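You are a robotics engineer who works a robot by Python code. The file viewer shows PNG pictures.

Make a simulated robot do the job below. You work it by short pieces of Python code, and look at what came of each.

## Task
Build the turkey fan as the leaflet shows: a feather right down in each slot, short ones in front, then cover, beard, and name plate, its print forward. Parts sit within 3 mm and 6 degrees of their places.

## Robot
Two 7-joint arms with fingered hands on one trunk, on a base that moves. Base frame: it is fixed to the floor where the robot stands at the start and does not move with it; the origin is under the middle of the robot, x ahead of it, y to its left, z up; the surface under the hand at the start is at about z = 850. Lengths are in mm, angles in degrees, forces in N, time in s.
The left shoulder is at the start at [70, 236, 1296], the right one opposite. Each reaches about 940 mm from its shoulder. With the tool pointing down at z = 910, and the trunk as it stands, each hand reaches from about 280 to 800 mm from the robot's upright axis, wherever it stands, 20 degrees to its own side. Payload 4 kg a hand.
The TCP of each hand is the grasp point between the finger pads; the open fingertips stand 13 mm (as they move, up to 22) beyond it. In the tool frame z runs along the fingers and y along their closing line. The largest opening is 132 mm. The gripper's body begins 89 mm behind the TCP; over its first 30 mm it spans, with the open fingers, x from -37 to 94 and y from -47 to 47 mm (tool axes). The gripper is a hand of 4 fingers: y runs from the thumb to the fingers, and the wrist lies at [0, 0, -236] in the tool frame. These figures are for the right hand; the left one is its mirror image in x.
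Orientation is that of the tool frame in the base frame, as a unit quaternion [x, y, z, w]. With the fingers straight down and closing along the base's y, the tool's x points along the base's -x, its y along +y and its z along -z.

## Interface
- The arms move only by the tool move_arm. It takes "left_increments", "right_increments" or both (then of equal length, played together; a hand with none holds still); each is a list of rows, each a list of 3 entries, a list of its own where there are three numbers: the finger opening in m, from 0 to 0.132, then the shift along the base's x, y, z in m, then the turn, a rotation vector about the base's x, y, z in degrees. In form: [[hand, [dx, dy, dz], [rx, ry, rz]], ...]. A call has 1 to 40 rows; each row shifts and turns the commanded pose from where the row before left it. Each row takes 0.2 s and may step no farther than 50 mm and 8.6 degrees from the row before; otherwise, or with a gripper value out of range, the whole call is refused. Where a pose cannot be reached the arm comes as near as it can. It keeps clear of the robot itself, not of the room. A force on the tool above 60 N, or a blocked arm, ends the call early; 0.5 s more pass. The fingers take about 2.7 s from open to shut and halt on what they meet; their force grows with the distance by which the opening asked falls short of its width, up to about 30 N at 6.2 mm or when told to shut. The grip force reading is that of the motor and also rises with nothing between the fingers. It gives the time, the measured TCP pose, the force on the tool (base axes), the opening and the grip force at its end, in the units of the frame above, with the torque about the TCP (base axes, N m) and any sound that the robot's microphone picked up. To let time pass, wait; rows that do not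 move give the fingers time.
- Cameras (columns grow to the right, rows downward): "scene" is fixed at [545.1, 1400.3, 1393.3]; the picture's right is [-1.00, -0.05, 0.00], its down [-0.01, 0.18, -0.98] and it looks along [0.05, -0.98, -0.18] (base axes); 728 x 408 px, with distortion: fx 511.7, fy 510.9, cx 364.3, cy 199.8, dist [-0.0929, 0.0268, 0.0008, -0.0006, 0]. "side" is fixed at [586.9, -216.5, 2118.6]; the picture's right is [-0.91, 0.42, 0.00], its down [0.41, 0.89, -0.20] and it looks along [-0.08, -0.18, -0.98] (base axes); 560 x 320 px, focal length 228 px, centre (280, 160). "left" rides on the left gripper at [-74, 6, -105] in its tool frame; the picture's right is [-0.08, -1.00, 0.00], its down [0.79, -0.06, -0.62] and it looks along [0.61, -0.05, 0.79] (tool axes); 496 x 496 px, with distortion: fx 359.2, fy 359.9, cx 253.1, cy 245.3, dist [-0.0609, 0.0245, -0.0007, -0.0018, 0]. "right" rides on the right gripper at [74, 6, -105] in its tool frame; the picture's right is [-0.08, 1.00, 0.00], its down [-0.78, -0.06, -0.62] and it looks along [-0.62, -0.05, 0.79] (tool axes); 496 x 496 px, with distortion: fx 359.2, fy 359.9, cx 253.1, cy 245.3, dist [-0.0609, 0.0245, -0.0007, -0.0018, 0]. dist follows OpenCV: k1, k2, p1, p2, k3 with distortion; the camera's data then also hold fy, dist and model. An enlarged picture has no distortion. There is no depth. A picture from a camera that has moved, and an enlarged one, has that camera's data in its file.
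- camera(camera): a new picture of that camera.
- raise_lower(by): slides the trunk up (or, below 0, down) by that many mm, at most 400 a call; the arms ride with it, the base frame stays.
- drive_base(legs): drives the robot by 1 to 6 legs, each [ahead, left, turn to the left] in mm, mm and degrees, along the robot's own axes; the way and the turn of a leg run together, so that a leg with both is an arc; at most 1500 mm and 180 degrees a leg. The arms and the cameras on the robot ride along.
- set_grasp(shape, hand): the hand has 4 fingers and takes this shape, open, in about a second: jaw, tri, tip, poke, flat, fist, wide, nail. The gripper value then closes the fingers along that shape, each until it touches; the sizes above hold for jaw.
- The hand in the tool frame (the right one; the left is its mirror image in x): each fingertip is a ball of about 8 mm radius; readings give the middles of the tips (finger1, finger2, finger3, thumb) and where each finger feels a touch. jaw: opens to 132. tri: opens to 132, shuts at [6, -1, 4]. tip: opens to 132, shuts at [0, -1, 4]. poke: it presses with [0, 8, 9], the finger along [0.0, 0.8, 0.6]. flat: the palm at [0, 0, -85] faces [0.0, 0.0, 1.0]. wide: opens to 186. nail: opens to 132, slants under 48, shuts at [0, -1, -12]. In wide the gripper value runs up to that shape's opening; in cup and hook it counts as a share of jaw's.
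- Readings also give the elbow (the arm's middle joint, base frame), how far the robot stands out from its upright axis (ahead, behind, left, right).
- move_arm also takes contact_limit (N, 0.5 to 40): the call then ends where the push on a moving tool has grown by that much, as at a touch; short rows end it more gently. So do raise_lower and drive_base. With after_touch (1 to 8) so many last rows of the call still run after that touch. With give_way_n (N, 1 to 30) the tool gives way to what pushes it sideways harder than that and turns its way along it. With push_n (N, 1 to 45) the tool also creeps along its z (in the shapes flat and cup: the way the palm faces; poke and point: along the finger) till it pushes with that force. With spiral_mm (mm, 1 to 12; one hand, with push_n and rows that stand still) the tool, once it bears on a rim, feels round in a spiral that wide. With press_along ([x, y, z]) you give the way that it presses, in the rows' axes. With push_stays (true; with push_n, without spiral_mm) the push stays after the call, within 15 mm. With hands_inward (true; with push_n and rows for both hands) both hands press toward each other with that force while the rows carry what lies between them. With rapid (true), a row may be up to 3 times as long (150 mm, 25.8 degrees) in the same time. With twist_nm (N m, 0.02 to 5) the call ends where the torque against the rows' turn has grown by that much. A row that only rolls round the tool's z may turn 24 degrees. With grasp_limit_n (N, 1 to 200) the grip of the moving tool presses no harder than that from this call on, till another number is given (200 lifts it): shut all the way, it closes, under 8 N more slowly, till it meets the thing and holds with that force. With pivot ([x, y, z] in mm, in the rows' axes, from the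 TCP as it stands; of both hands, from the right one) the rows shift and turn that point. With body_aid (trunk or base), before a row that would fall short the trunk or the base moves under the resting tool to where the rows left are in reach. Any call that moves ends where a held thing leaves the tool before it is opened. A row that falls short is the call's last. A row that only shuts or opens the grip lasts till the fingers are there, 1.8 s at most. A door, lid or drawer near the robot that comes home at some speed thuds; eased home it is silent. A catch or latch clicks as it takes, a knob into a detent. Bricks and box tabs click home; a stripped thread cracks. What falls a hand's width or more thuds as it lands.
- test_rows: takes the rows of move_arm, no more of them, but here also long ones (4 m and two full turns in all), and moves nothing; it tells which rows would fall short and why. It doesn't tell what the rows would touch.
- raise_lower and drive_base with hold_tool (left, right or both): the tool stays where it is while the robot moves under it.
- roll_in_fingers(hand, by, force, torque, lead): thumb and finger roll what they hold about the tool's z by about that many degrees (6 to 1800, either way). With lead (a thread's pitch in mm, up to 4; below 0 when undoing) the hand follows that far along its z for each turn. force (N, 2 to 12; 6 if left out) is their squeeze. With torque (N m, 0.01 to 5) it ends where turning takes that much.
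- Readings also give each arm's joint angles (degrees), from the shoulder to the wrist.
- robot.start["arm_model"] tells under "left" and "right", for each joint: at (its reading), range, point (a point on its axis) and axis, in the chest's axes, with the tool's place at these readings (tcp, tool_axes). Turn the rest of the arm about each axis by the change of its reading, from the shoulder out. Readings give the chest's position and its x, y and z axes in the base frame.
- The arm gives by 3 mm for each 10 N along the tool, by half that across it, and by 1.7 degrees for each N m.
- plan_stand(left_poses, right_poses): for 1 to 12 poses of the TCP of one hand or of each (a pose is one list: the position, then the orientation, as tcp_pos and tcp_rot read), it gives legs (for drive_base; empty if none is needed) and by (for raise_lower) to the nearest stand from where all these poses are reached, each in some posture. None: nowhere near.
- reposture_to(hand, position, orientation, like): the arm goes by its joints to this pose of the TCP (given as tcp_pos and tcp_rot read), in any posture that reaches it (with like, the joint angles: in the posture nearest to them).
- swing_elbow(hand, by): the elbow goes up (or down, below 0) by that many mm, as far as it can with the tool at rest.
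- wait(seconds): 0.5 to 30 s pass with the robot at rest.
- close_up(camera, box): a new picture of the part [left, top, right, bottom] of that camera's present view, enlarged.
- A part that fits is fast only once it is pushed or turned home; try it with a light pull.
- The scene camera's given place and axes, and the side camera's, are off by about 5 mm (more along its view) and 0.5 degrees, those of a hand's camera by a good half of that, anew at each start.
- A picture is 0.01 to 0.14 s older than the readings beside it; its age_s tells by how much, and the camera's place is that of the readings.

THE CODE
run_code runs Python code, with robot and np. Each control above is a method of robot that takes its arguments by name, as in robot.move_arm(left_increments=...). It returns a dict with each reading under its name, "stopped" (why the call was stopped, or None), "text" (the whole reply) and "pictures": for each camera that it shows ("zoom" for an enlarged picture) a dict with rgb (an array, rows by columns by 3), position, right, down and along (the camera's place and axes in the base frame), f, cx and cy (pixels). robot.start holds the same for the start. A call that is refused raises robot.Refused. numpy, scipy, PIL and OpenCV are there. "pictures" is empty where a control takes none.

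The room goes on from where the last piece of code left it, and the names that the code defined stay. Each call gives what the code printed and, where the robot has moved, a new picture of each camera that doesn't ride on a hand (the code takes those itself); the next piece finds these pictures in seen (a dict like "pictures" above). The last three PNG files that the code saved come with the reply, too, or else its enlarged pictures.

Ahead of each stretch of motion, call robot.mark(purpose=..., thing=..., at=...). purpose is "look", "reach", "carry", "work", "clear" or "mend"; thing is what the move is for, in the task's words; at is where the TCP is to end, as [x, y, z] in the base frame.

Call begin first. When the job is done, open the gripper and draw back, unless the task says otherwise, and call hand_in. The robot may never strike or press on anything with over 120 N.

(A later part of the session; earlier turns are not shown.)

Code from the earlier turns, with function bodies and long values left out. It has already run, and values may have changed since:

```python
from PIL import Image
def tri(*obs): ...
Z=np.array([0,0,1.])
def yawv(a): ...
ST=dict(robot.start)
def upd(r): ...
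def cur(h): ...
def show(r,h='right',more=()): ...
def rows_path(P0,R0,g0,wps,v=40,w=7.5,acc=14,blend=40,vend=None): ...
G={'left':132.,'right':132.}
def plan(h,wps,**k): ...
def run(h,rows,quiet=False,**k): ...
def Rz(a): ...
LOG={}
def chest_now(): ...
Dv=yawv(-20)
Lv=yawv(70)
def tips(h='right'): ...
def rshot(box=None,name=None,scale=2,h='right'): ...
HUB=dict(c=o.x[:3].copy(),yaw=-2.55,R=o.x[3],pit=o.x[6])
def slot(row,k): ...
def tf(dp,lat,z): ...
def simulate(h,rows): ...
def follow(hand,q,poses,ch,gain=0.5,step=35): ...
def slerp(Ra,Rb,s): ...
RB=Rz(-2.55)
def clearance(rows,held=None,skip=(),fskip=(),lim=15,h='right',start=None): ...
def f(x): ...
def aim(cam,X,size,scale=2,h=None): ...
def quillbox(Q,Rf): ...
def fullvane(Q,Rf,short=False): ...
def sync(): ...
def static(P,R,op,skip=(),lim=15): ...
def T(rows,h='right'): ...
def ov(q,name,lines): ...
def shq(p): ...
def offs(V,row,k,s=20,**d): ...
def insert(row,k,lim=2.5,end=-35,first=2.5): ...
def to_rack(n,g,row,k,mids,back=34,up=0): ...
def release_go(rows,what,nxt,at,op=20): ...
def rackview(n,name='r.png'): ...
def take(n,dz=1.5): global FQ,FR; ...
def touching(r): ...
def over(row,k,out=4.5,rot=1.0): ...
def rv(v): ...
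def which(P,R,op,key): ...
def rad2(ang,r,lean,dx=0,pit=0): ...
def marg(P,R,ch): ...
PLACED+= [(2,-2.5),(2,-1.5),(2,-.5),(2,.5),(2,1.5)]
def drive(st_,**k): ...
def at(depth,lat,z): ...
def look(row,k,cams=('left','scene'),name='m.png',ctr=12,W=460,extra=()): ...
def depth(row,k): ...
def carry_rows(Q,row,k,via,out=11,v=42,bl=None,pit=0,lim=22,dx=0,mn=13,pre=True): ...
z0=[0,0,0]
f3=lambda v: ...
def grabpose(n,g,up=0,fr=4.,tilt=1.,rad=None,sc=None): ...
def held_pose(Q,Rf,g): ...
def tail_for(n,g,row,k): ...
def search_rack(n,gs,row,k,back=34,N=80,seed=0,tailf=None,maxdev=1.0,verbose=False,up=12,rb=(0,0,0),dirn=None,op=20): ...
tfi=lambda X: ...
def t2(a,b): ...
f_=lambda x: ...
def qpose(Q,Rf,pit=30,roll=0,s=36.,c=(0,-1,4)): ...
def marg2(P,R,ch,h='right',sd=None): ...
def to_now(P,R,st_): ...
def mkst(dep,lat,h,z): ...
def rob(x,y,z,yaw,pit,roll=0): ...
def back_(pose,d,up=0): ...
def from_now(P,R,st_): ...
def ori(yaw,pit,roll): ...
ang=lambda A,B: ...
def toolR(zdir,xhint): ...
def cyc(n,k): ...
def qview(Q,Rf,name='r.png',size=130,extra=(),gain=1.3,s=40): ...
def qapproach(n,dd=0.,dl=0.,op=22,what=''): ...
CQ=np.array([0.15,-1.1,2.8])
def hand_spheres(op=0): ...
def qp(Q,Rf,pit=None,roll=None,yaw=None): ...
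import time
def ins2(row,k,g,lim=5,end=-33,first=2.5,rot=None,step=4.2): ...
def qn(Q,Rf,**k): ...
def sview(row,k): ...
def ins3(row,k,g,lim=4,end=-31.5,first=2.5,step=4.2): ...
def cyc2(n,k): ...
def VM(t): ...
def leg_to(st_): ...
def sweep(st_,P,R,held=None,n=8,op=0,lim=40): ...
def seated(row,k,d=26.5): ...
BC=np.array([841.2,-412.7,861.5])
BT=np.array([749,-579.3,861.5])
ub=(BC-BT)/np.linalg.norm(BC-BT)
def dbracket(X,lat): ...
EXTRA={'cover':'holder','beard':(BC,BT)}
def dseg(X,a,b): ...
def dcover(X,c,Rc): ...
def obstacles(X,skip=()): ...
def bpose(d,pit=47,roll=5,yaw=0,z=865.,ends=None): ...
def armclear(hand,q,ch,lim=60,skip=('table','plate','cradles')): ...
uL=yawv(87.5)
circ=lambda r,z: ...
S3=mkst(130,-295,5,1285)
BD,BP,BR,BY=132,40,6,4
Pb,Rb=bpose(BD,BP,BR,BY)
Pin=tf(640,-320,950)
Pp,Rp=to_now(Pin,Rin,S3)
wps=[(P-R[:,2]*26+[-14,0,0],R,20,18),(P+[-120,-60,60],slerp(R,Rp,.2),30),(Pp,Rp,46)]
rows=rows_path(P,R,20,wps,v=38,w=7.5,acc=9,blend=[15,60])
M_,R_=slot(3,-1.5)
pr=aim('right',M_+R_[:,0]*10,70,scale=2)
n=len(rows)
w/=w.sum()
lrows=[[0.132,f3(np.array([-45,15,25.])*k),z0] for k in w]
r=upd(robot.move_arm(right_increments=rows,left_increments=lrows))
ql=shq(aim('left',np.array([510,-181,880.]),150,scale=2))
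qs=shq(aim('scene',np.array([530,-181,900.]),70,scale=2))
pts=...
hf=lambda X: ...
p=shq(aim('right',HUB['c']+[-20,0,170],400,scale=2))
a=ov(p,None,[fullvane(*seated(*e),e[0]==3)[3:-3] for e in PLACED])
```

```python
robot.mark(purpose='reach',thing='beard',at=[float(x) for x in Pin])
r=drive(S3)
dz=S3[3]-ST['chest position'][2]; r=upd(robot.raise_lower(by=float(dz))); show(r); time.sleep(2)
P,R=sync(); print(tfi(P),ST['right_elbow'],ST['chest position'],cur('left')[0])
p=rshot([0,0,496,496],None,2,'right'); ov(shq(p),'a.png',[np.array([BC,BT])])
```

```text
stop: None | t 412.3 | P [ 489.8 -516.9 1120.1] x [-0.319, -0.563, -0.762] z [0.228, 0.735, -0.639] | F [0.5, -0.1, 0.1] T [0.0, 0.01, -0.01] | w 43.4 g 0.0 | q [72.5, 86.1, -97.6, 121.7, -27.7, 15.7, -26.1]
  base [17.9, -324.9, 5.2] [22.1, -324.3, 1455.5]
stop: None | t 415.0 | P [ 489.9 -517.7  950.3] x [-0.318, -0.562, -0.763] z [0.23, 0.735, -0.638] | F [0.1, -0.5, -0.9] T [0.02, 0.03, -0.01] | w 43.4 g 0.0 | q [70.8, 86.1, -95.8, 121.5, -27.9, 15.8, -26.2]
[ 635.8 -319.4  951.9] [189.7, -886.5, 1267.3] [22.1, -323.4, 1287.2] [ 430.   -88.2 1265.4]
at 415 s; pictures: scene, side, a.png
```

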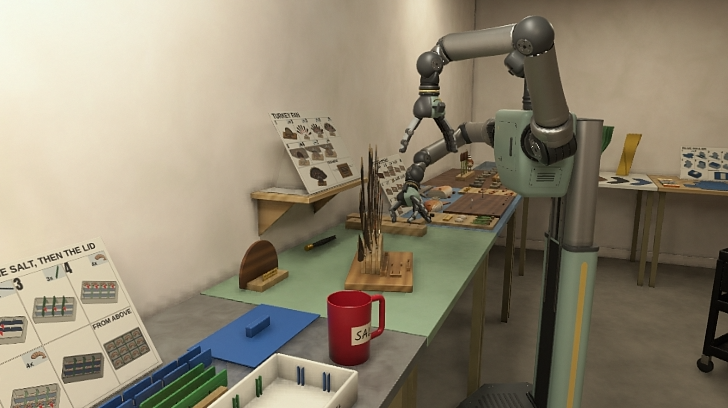

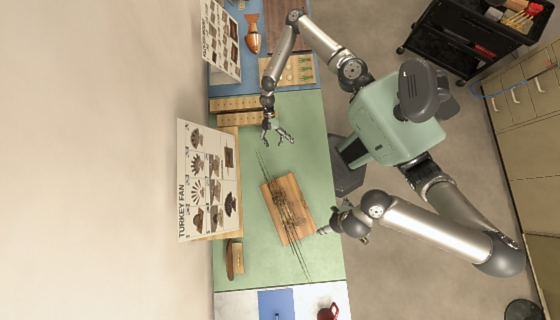

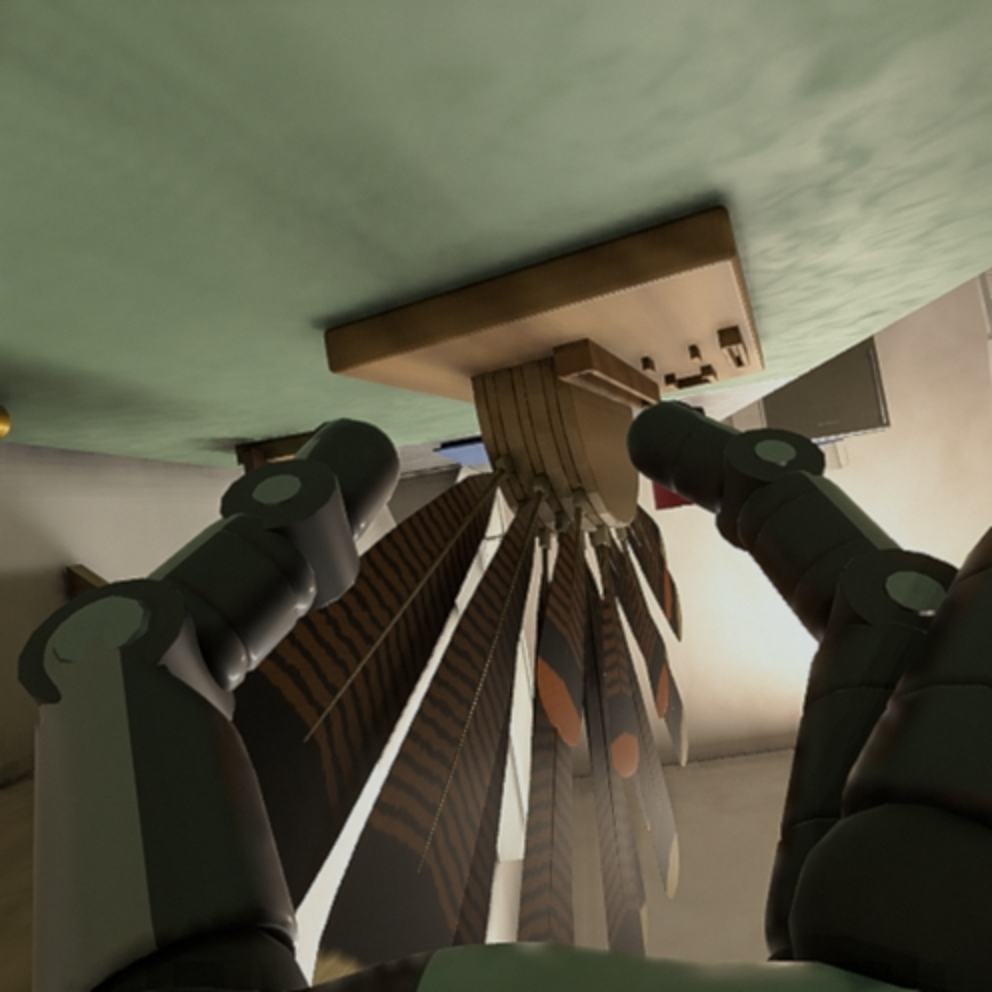

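```python
P,R=sync(); Pe=Pb-ub*(195-BD)+Z*14
wps=[(tf(720,-322,908),slerp(R,Rb,.6),46),(tf(850,-315,898),Rb,46,22),(Pe,Rb,46,12)]
rows=plan('right',wps,v=30,w=5,acc=8,blend=[40,25]); print(T(rows)); print(clearance(rows,lim=40))
sim=simulate('right',rows); o=follow('right',ST['right_joint angles'],sim+[(Pb,Rb)],chest_now())
for x in o[2::2]+[o[-1]]: print(x[0].round(0),np.round(x[1:4],0),x[4].round(0),armclear('right',x[0],chest_now()))
print(static(Pb,Rb,46,skip=('beard',),lim=40),tips())
```

```text
16 rows: every row is in reach
{('hand', 'rackA'): (13.3, 11), ('hand', 'table'): (15.2, 16), ('hand', 'beard'): (9.6, 14), ('hand', 'brR'): (33.7, 16)}
[ 69.  82. -95. 114. -26.  17. -26.] [  0.  30. 128.] [ 210. -883. 1257.] {}
[ 67.  77. -95. 105. -24.  19. -26.] [  0.  39. 126.] [ 235. -873. 1244.] {}
[ 68.  73. -94.  96. -25.  22. -26.] [  0.  48. 124.] [ 259. -861. 1235.] {}
[ 68.  68. -93.  87. -26.  25. -26.] [  0.  54. 121.] [ 283. -847. 1227.] {}
[ 69.  63. -93.  77. -28.  28. -27.] [  0.  54. 117.] [ 309. -828. 1220.] {}
[ 70.  58. -93.  69. -28.  31. -28.] [  0.  54. 113.] [ 330. -810. 1213.] {}
[ 70.  53. -94.  62. -29.  34. -29.] [  0.  50. 108.] [ 350. -790. 1206.] {}
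[ 70.  43. -94.  52. -28.  34. -28.] [ 0. 40. 96.] [ 386. -739. 1190.] {'shelf': 29, 'brR': 38}
[ 70.  43. -94.  52. -28.  34. -28.] [ 0. 40. 96.] [ 386. -739. 1190.] {'shelf': 29, 'brR': 38}
{'table': 1.2, 'shelf': 33.5, 'brR': 25.6} [[ 23.2 100.6 -10.9]
 [  0.4  30.1   5.5]
 [-23.3 101.9 -12.5]
 [  0.1 -31.6   3.4]]
at 415 s; pictures: scene, side
```

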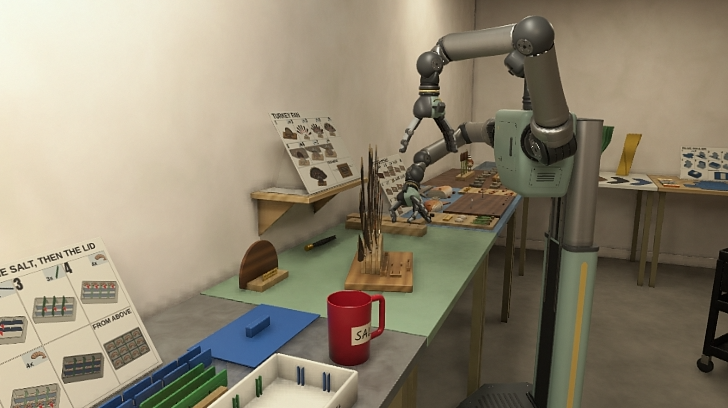

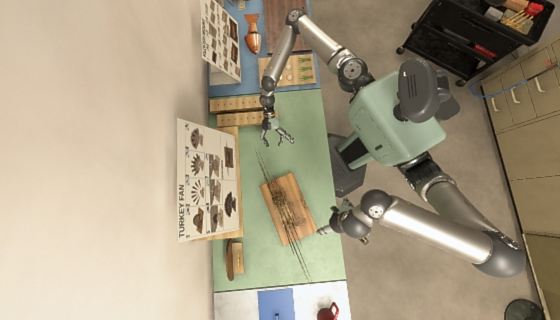

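```python
wps=[(tf(720,-318,912),slerp(R,Rb,.6),46),(tf(855,-310,902),Rb,46,22),(Pe,Rb,46,12)]
rows=plan('right',wps,v=30,w=5,acc=8,blend=[40,22]); print(T(rows)); print(clearance(rows,lim=40))
robot.mark(purpose='reach',thing='beard',at=[float(x) for x in Pe])
r=run('right',rows); time.sleep(2)
P,R=sync(); print(tfi(P),P-Pe,ST['right_elbow'],armclear('right',ST['right_joint angles'],chest_now()))
p=shq(rshot([0,0,496,496],None,2,'right')); LOG['be1']=p; a=ov(p,None,[np.array([BC,BT])]); Image.fromarray(np.clip(a[::-1,::-1]*1.4,0,255).astype(np.uint8)).save('a.png')
qs=shq(aim('scene',tf(880,-300,950),130,scale=2)); ov(qs,'b.png',[np.array([BC,BT])])
```

```text
16 rows: every row is in reach
{('hand', 'rackA'): (18.5, 13), ('hand', 'table'): (15.2, 16), ('hand', 'beard'): (10.3, 14), ('hand', 'brR'): (33.7, 16)}
stop: None | t 418.7 | P [ 744.9 -583.1  879. ] x [-0.414, -0.494, -0.765] z [0.362, 0.682, -0.636] | F [-0.3, 0.3, 0.7] T [0.02, 0.03, 0.0] | w 43.2 g 0.0 | q [70.9, 52.6, -96.1, 60.8, -26.7, 35.0, -27.7]
   > right joints allow a turn about the tool's z of: [250.0, -180.0]
[ 900.3 -292.8  878.5] [ 0.99  1.51 -2.5 ] [349.8, -787.7, 1207.3] {}
at 419 s; pictures: scene, side, a.png, b.png
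```

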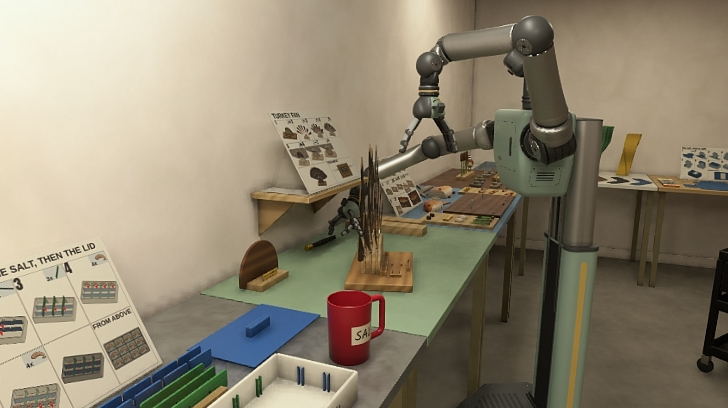

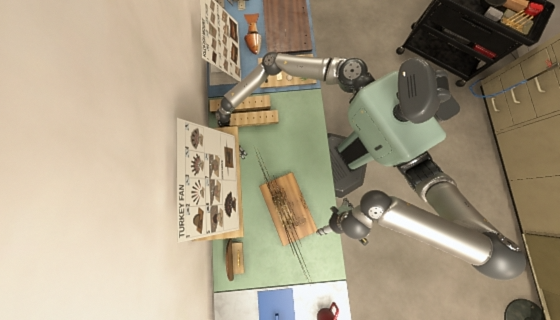

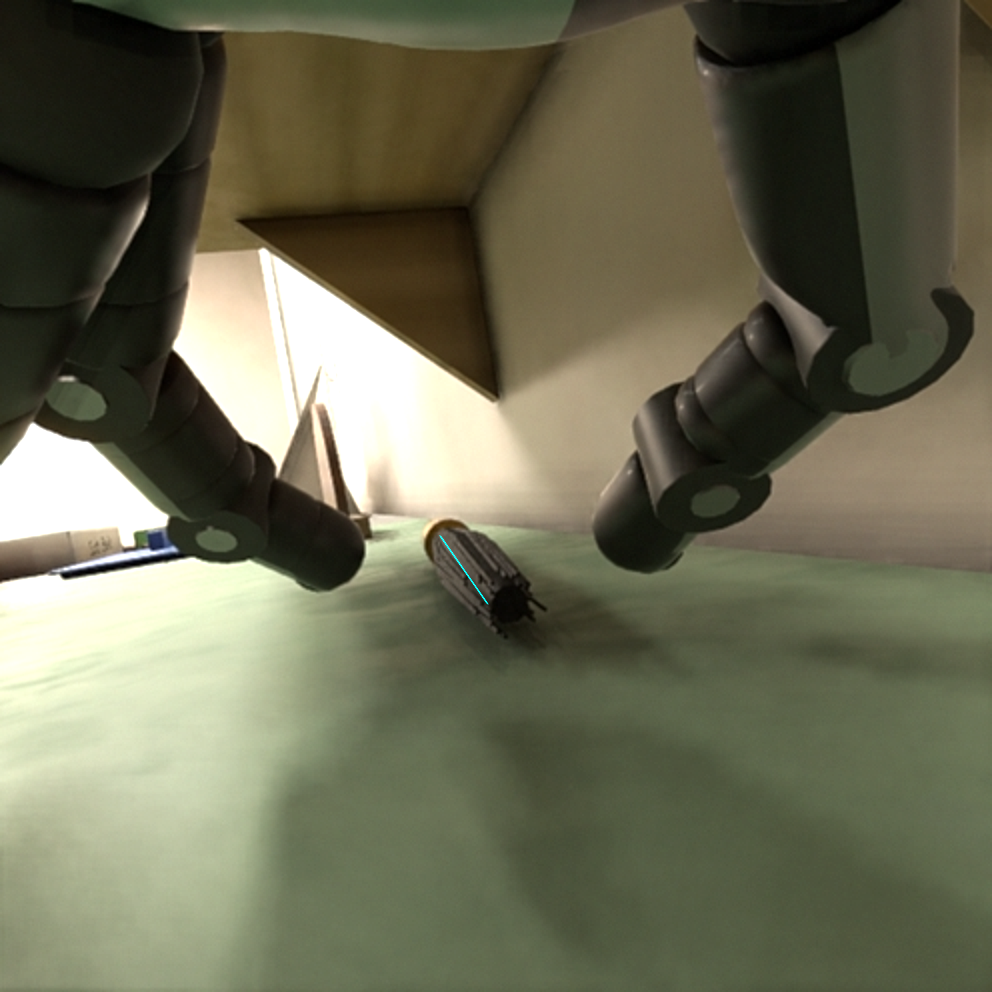

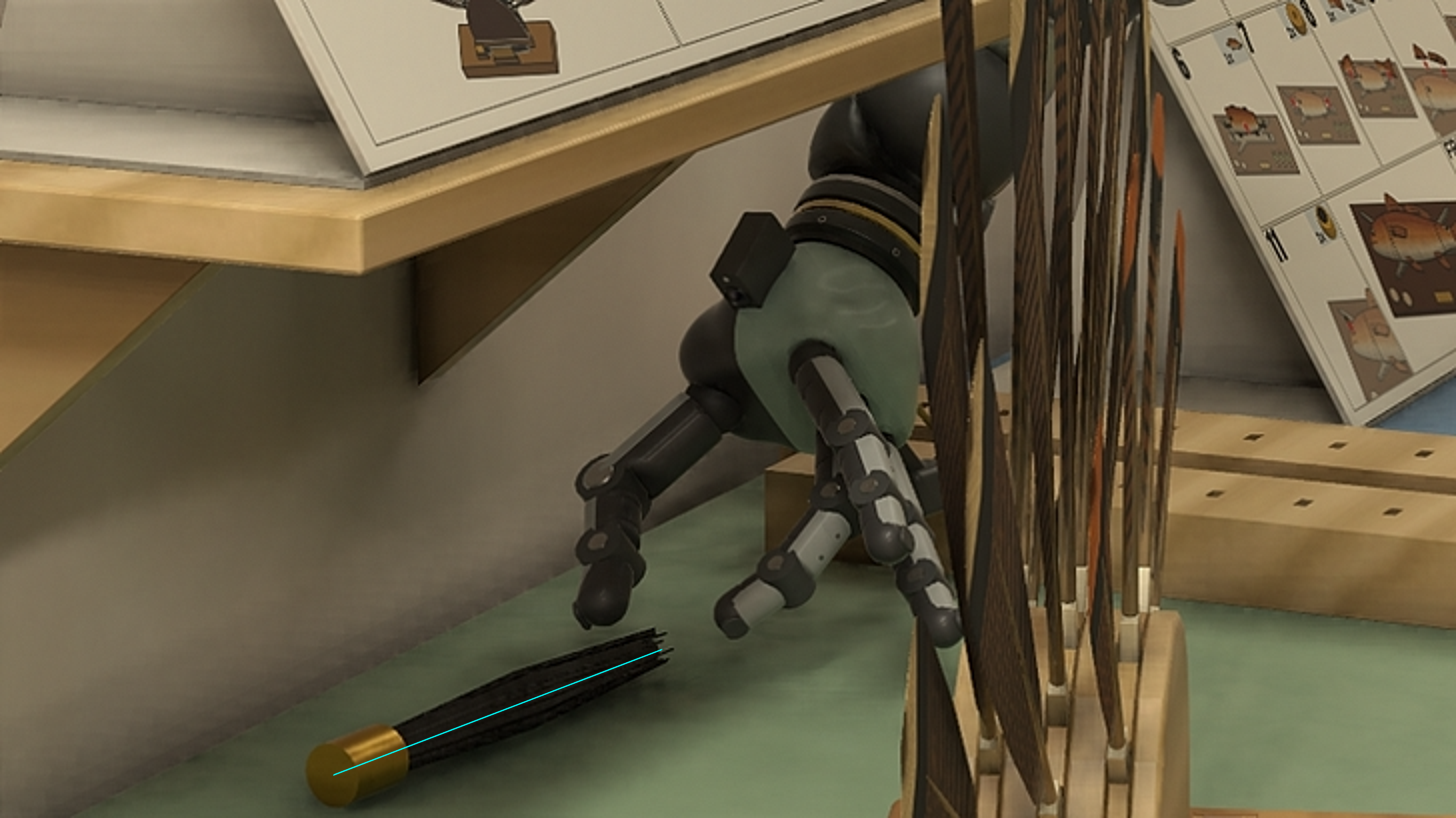

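```python
nb=np.cross(ub,Z); BC=BC+nb*1.8; BT=BT+nb*3; ub=(BC-BT)/np.linalg.norm(BC-BT); EXTRA['beard']=(BC,BT)
Pb,Rb=bpose(BD-4,BP,BR,BY); P,R=sync()
rows=plan('right',[(Pb-ub*12+Z*5,Rb,40,14),(Pb+Z*1.5,Rb,38,6)],v=14,w=3,acc=6,blend=8); print(T(rows)); print(clearance(rows,lim=40))
robot.mark(purpose='reach',thing='beard',at=[float(x) for x in Pb])
r=run('right',rows,contact_limit=5); time.sleep(2)
P,R=sync(); print(P-Pb,ST['right_elbow'],armclear('right',ST['right_joint angles'],chest_now()))
def bview():
    P,R=sync(); p=shq(aim('right',P+R@CQ,220,scale=2)); a=ov(p,None,[]); Image.fromarray(np.clip(a[::-1,::-1]*1.6,0,255).astype(np.uint8)).save('a.png')
    qs=shq(aim('scene',P+Z*60,130,scale=2)); ov(qs,'b.png',[]); return p,qs
p,qs=bview()
```

```text
7 rows: every row is in reach
{('hand', 'table'): (3.1, 7), ('hand', 'rackA'): (26.2, 1), ('hand', 'brR'): (19.7, 5), ('hand', 'beard'): (7.9, 7), ('hand', 'shelf'): (30.3, 7)}
stop: None | t 422.3 | P [ 779.5 -528.   869.5] x [-0.414, -0.494, -0.765] z [0.362, 0.682, -0.636] | F [-0.8, -0.3, -0.6] T [0.04, -0.05, -0.03] | w 37.8 g 0.2 | q [70.7, 43.1, -95.7, 52.8, -26.5, 33.8, -26.2]
   > right joints allow a turn about the tool's z of: [260.0, -190.0]
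[ 0.24 -0.1   3.58] [383.6, -739.6, 1195.8] {'shelf': 25, 'brR': 34}
at 422 s; pictures: scene, side, a.png, b.png
```

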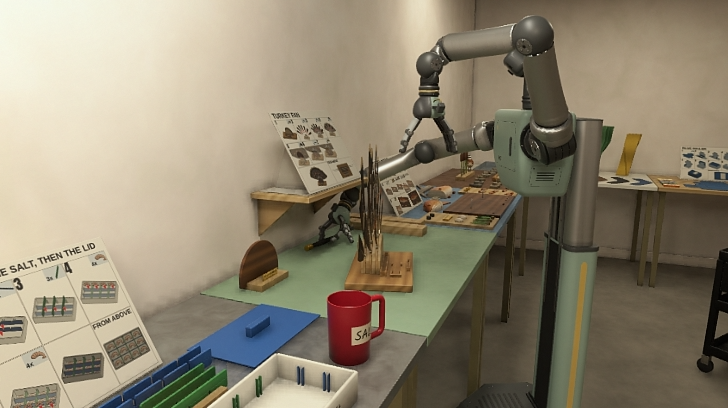

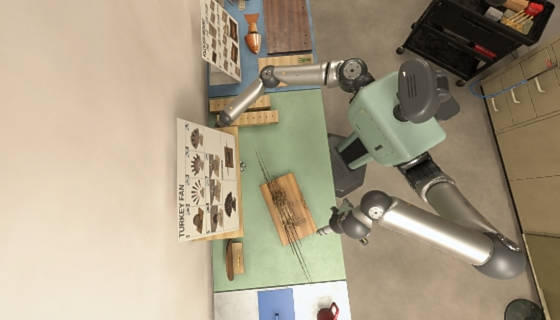

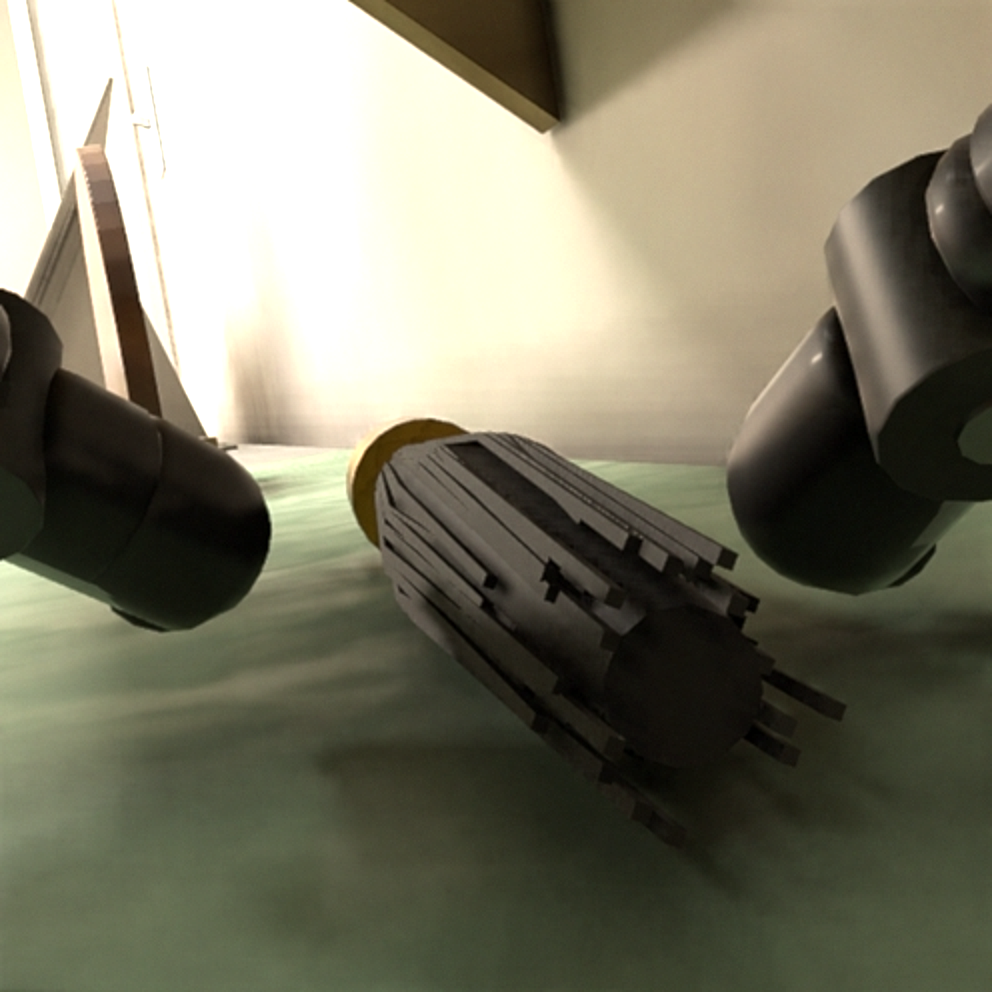

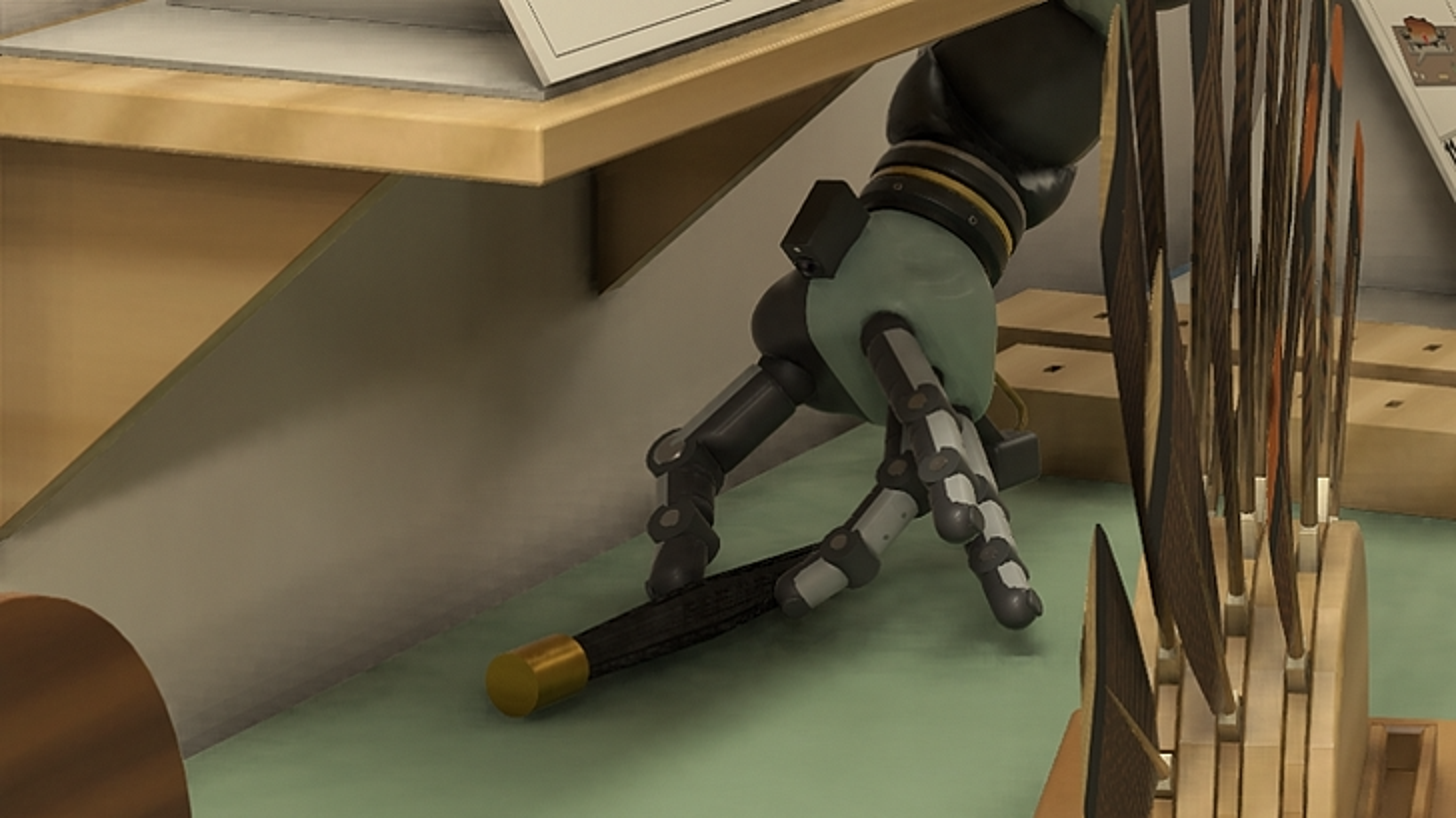

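```python
def heldclear(rows,pts,rad,skip=(),lim=25,h='right',start=None):
    P,R=cur(h) if start is None else start; res={}
    for i,(g,s,t) in enumerate(rows):
        for f_ in(.5,1):
            Pi=P+np.array(s)*1000*f_; Ri=rv(np.array(t)*f_)@R
            for k,v in obstacles(pts@Ri.T+Pi,skip).items():
                if k not in skip and v.min()-rad<res.get(k,(lim,))[0]: res[k]=(round(float(v.min()-rad),1),i+1)
        P,R=Pi,Ri
    return res
P,R=sync(); P=np.array(ST['right_tcp_pos']); P0=P-Z*2.2
BH=(np.linspace(BC,BT,20)-P0)@R
def beard_tool(ends,dz=0):
    u1=(ends[0]-ends[1])/np.linalg.norm(ends[0]-ends[1]); Rm=Rz(np.degrees(np.arctan2(u1[1],u1[0])-np.arctan2(ub[1],ub[0]))); return ends[0]+Rm@(P0-BC)+Z*dz,Rm@R
LAY=(np.array([500,-385,861.5]),np.array([500,-385,861.5])-uL*190); Pl,Rl=beard_tool(LAY)
wps=[(P0+Z*12-ub*22-Dv*22,R,0,12),(tf(800,-292,P0[2]+16),slerp(R,Rl,.25),0),(Pl+Z*15+[25,0,0],Rl,0,18),(Pl+Z*4,Rl,0,8)]
rows=rows_path(P0,R,0,wps,v=24,w=3,acc=5,blend=[15,50,14]); print(clearance(rows,skip=('beard',),start=(P0,R,18),lim=30)); print(heldclear(rows,BH,11,skip=('beard',),start=(P0,R)))
robot.mark(purpose='reach',thing='beard',at=[float(x) for x in P0])
r=run('right',[[0.028,f3(-Z*2.2),z0],[0,z0,z0]],grasp_limit_n=10); print(T(rows),tips())
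p,qs=bview()
```

```text
{('hand', 'table'): (1.1, 1), ('hand', 'brR'): (23.7, 1), ('hand', 'rackA'): (-0.5, 20)}
{'table': (0.7, 1)}
stop: None | t 423.7 | P [ 779.5 -526.6  867.7] x [-0.415, -0.495, -0.763] z [0.36, 0.681, -0.637] | F [-0.3, -0.4, 0.6] T [0.03, -0.01, 0.0] | w 15.3 g 10.1 | q [70.5, 42.7, -95.8, 52.3, -26.4, 34.1, -26.2]
   > right_touch: [-, [0.6, 11.7, 6.8], -, [1.4, -8.4, 3.2]]
   > right joints allow a turn about the tool's z of: [260.0, -190.0]
20 rows: every row is in reach [[ 22.9  97.   -6.8]
 [  0.   15.7   4.6]
 [-22.8 100.8  -9.9]
 [  0.  -17.3   2.7]]
at 424 s; pictures: scene, side, a.png, b.png
```

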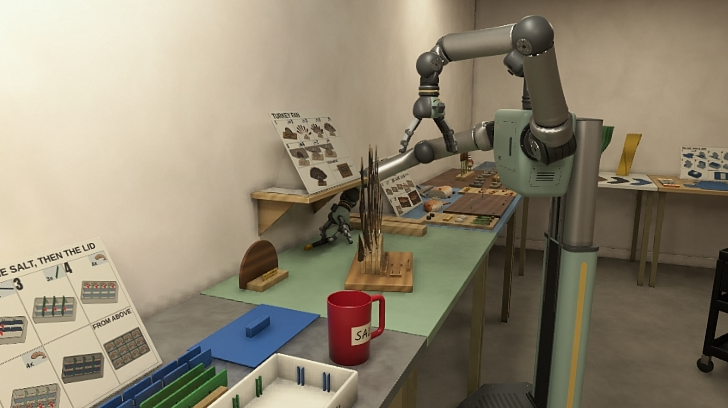

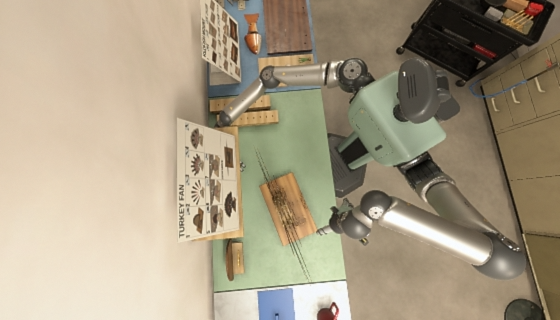

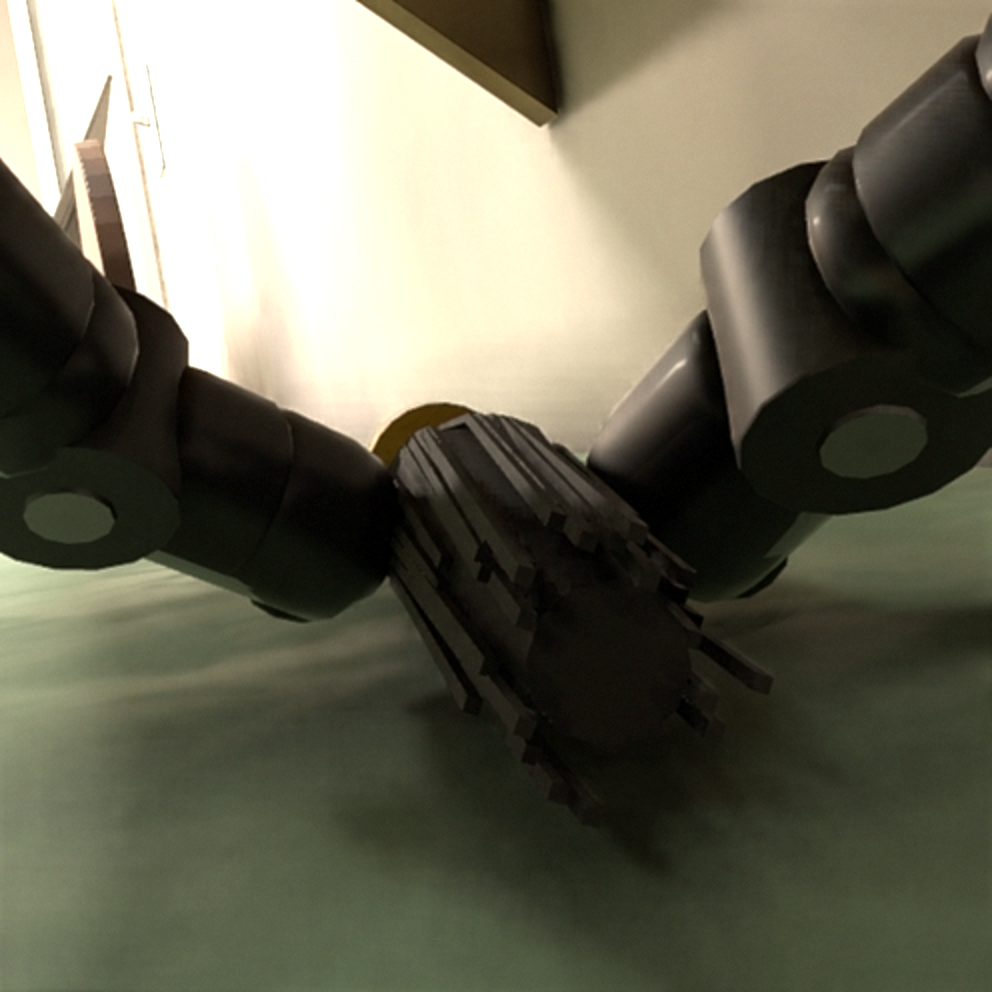

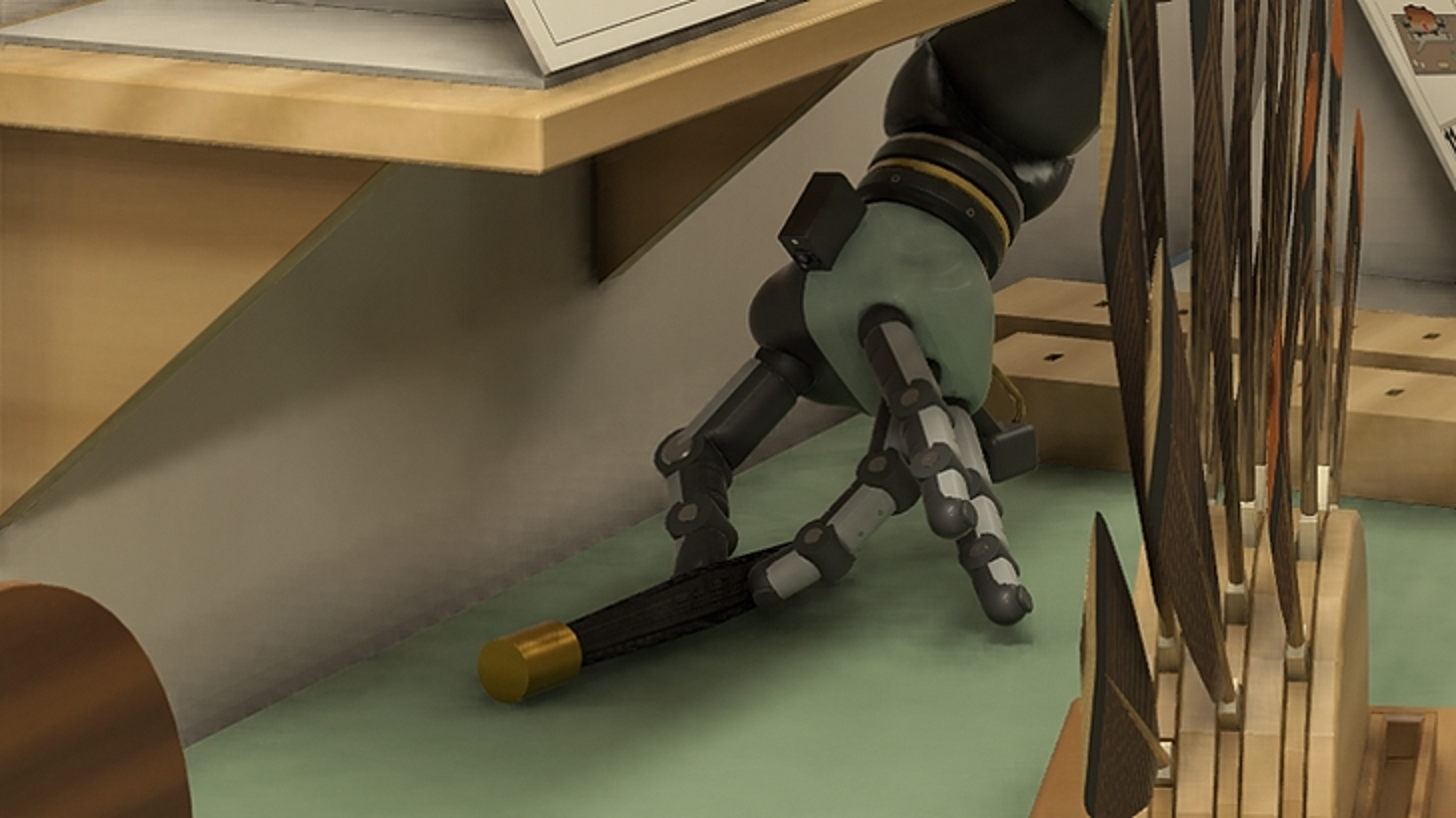

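```python
P0,R=sync(); ub2=Rz(2)@ub
BH=(np.linspace(BC,BT,20)-P0)@R
for cx,cy,hd in((480,-368,78),(450,-368,80),(430,-355,82)):
    LAY=(np.array([cx,cy,861.5]),np.array([cx,cy,861.5])-yawv(hd)*190); Pl,Rl=beard_tool(LAY)
    wps=[(P0+Z*12-ub*22-Dv*22,R,0,12),(tf(800,-285,P0[2]+18),slerp(R,Rl,.2),0),(Pl+Z*16+[40,-8,0],Rl,0,18),(Pl+Z*3,Rl,0,8)]
    rows=rows_path(P0,R,0,wps,v=24,w=3,acc=5,blend=[15,50,20]); print(T(rows),clearance(rows,skip=('beard',),start=(P0,R,18),lim=30),heldclear(rows,BH,11,skip=('beard',),start=(P0,R)))
```

```text
23 rows: every row is in reach {('hand', 'table'): (-0.5, 1), ('hand', 'brR'): (25.1, 1), ('hand', 'rackA'): (2.4, 23)} {'table': (0.7, 1), 'plate': (10.4, 23)}
24 rows: every row is in reach {('hand', 'table'): (-0.4, 1), ('hand', 'brR'): (25.1, 1), ('hand', 'rackA'): (-4.6, 22)} {'table': (0.7, 1), 'plate': (11.9, 24)}
25 rows: every row is in reach {('hand', 'table'): (-0.4, 1), ('hand', 'brR'): (25.1, 1), ('hand', 'rackA'): (4.3, 21)} {'table': (0.7, 1), 'plate': (3.1, 22)}
at 424 s; pictures: scene, side
```

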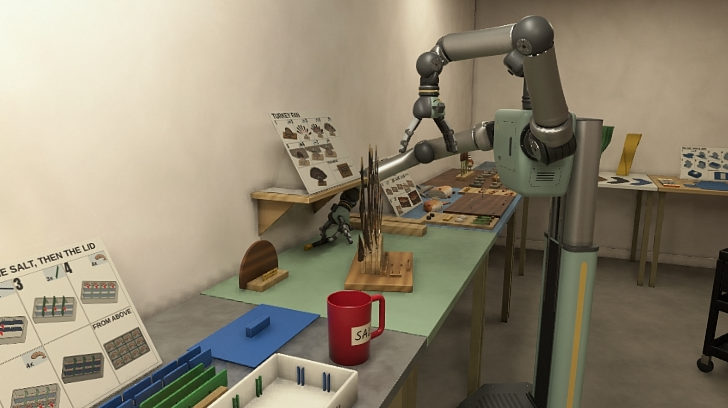

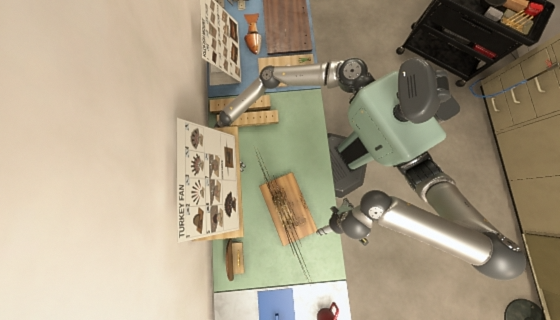

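```python
for cx,cy,hd in((535,-376,70),(520,-372,62),(530,-374,66)):
    LAY=(np.array([cx,cy,861.5]),np.array([cx,cy,861.5])-yawv(hd)*190); Pl,Rl=beard_tool(LAY)
    wps=[(P0+Z*12-ub*22-Dv*22,R,0,12),(tf(800,-285,P0[2]+18),slerp(R,Rl,.3),0),(Pl+Z*17+Dv*22-Lv*4,Rl,0,18),(Pl+Z*3,Rl,0,8)]
    rows=rows_path(P0,R,0,wps,v=24,w=3,acc=5,blend=[15,50,14]); print(T(rows),clearance(rows,skip=('beard',),start=(P0,R,18),lim=30),heldclear(rows,BH,11,skip=('beard',),start=(P0,R)))
```

```text
20 rows: every row is in reach {('hand', 'table'): (-0.5, 1), ('hand', 'brR'): (25.1, 1), ('hand', 'rackA'): (11.2, 17)} {'table': (0.7, 1), 'plate': (15.9, 20)}
22 rows: every row is in reach {('hand', 'table'): (-0.5, 1), ('hand', 'brR'): (25.1, 1), ('hand', 'rackA'): (15.3, 18)} {'table': (0.6, 1), 'plate': (12.6, 22)}
21 rows: every row is in reach {('hand', 'table'): (-0.5, 1), ('hand', 'brR'): (25.1, 1), ('hand', 'rackA'): (13.1, 18)} {'table': (0.6, 1), 'plate': (14.1, 21)}
at 424 s; pictures: scene, side
```

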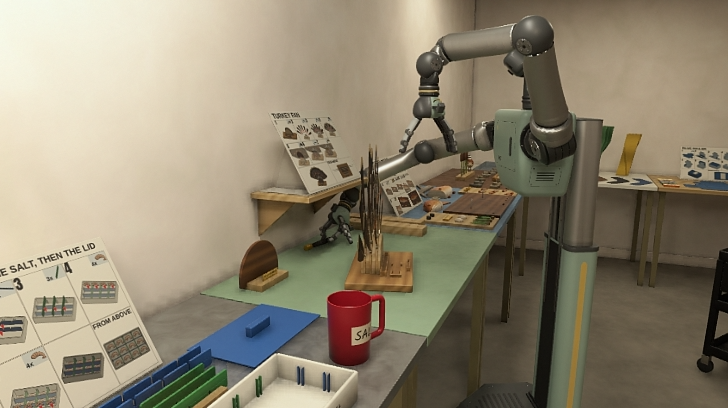

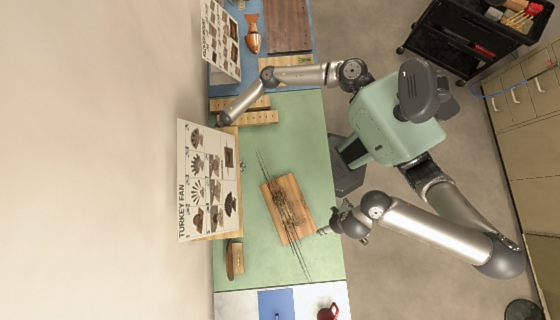

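```python
LAY=(np.array([532,-374,861.5]),np.array([532,-374,861.5])-yawv(67)*190); Pl,Rl=beard_tool(LAY)
wps=[(P0+Z*12-ub*22-Dv*22,R,0,12),(tf(800,-282,P0[2]+18),slerp(R,Rl,.3),0),(Pl+Z*16+Dv*22-Lv*2,Rl,0,18),(Pl+Z*3.5,Rl,0,8)]
rows=rows_path(P0,R,0,wps,v=24,w=3,acc=5,blend=[15,50,14])
robot.mark(purpose='carry',thing='beard out from under the shelf, to grip it from above',at=[float(x) for x in Pl])
r=run('right',rows); time.sleep(2)
P,R=sync(); print(P-Pl,tips()); p,qs=bview()
ql=shq(aim('left',(LAY[0]+LAY[1])/2,200,scale=2)); ov(ql,'c.png',[np.array(LAY)])
```

```text
stop: None | t 428.4 | P [ 480.7 -493.6  871.8] x [-0.369, -0.533, -0.761] z [0.291, 0.712, -0.639] | F [0.3, -0.4, 0.5] T [-0.02, -0.02, 0.01] | w 14.3 g 4.2 | q [58.5, 79.8, -98.5, 118.7, -14.3, 6.3, -28.8]
   > right_touch: [-, [1.3, 10.6, 6.7], -, [1.1, -9.3, 4.9]]
   > right joints allow a turn about the tool's z of: [200.0, -140.0]
[-0.88 -1.06  3.64] [[ 22.5  92.5  -2.6]
 [  0.   15.7   4.6]
 [-22.9  83.6   1.3]
 [  0.2 -16.1   4.1]]
at 428 s; pictures: scene, side, a.png, b.png, c.png
```

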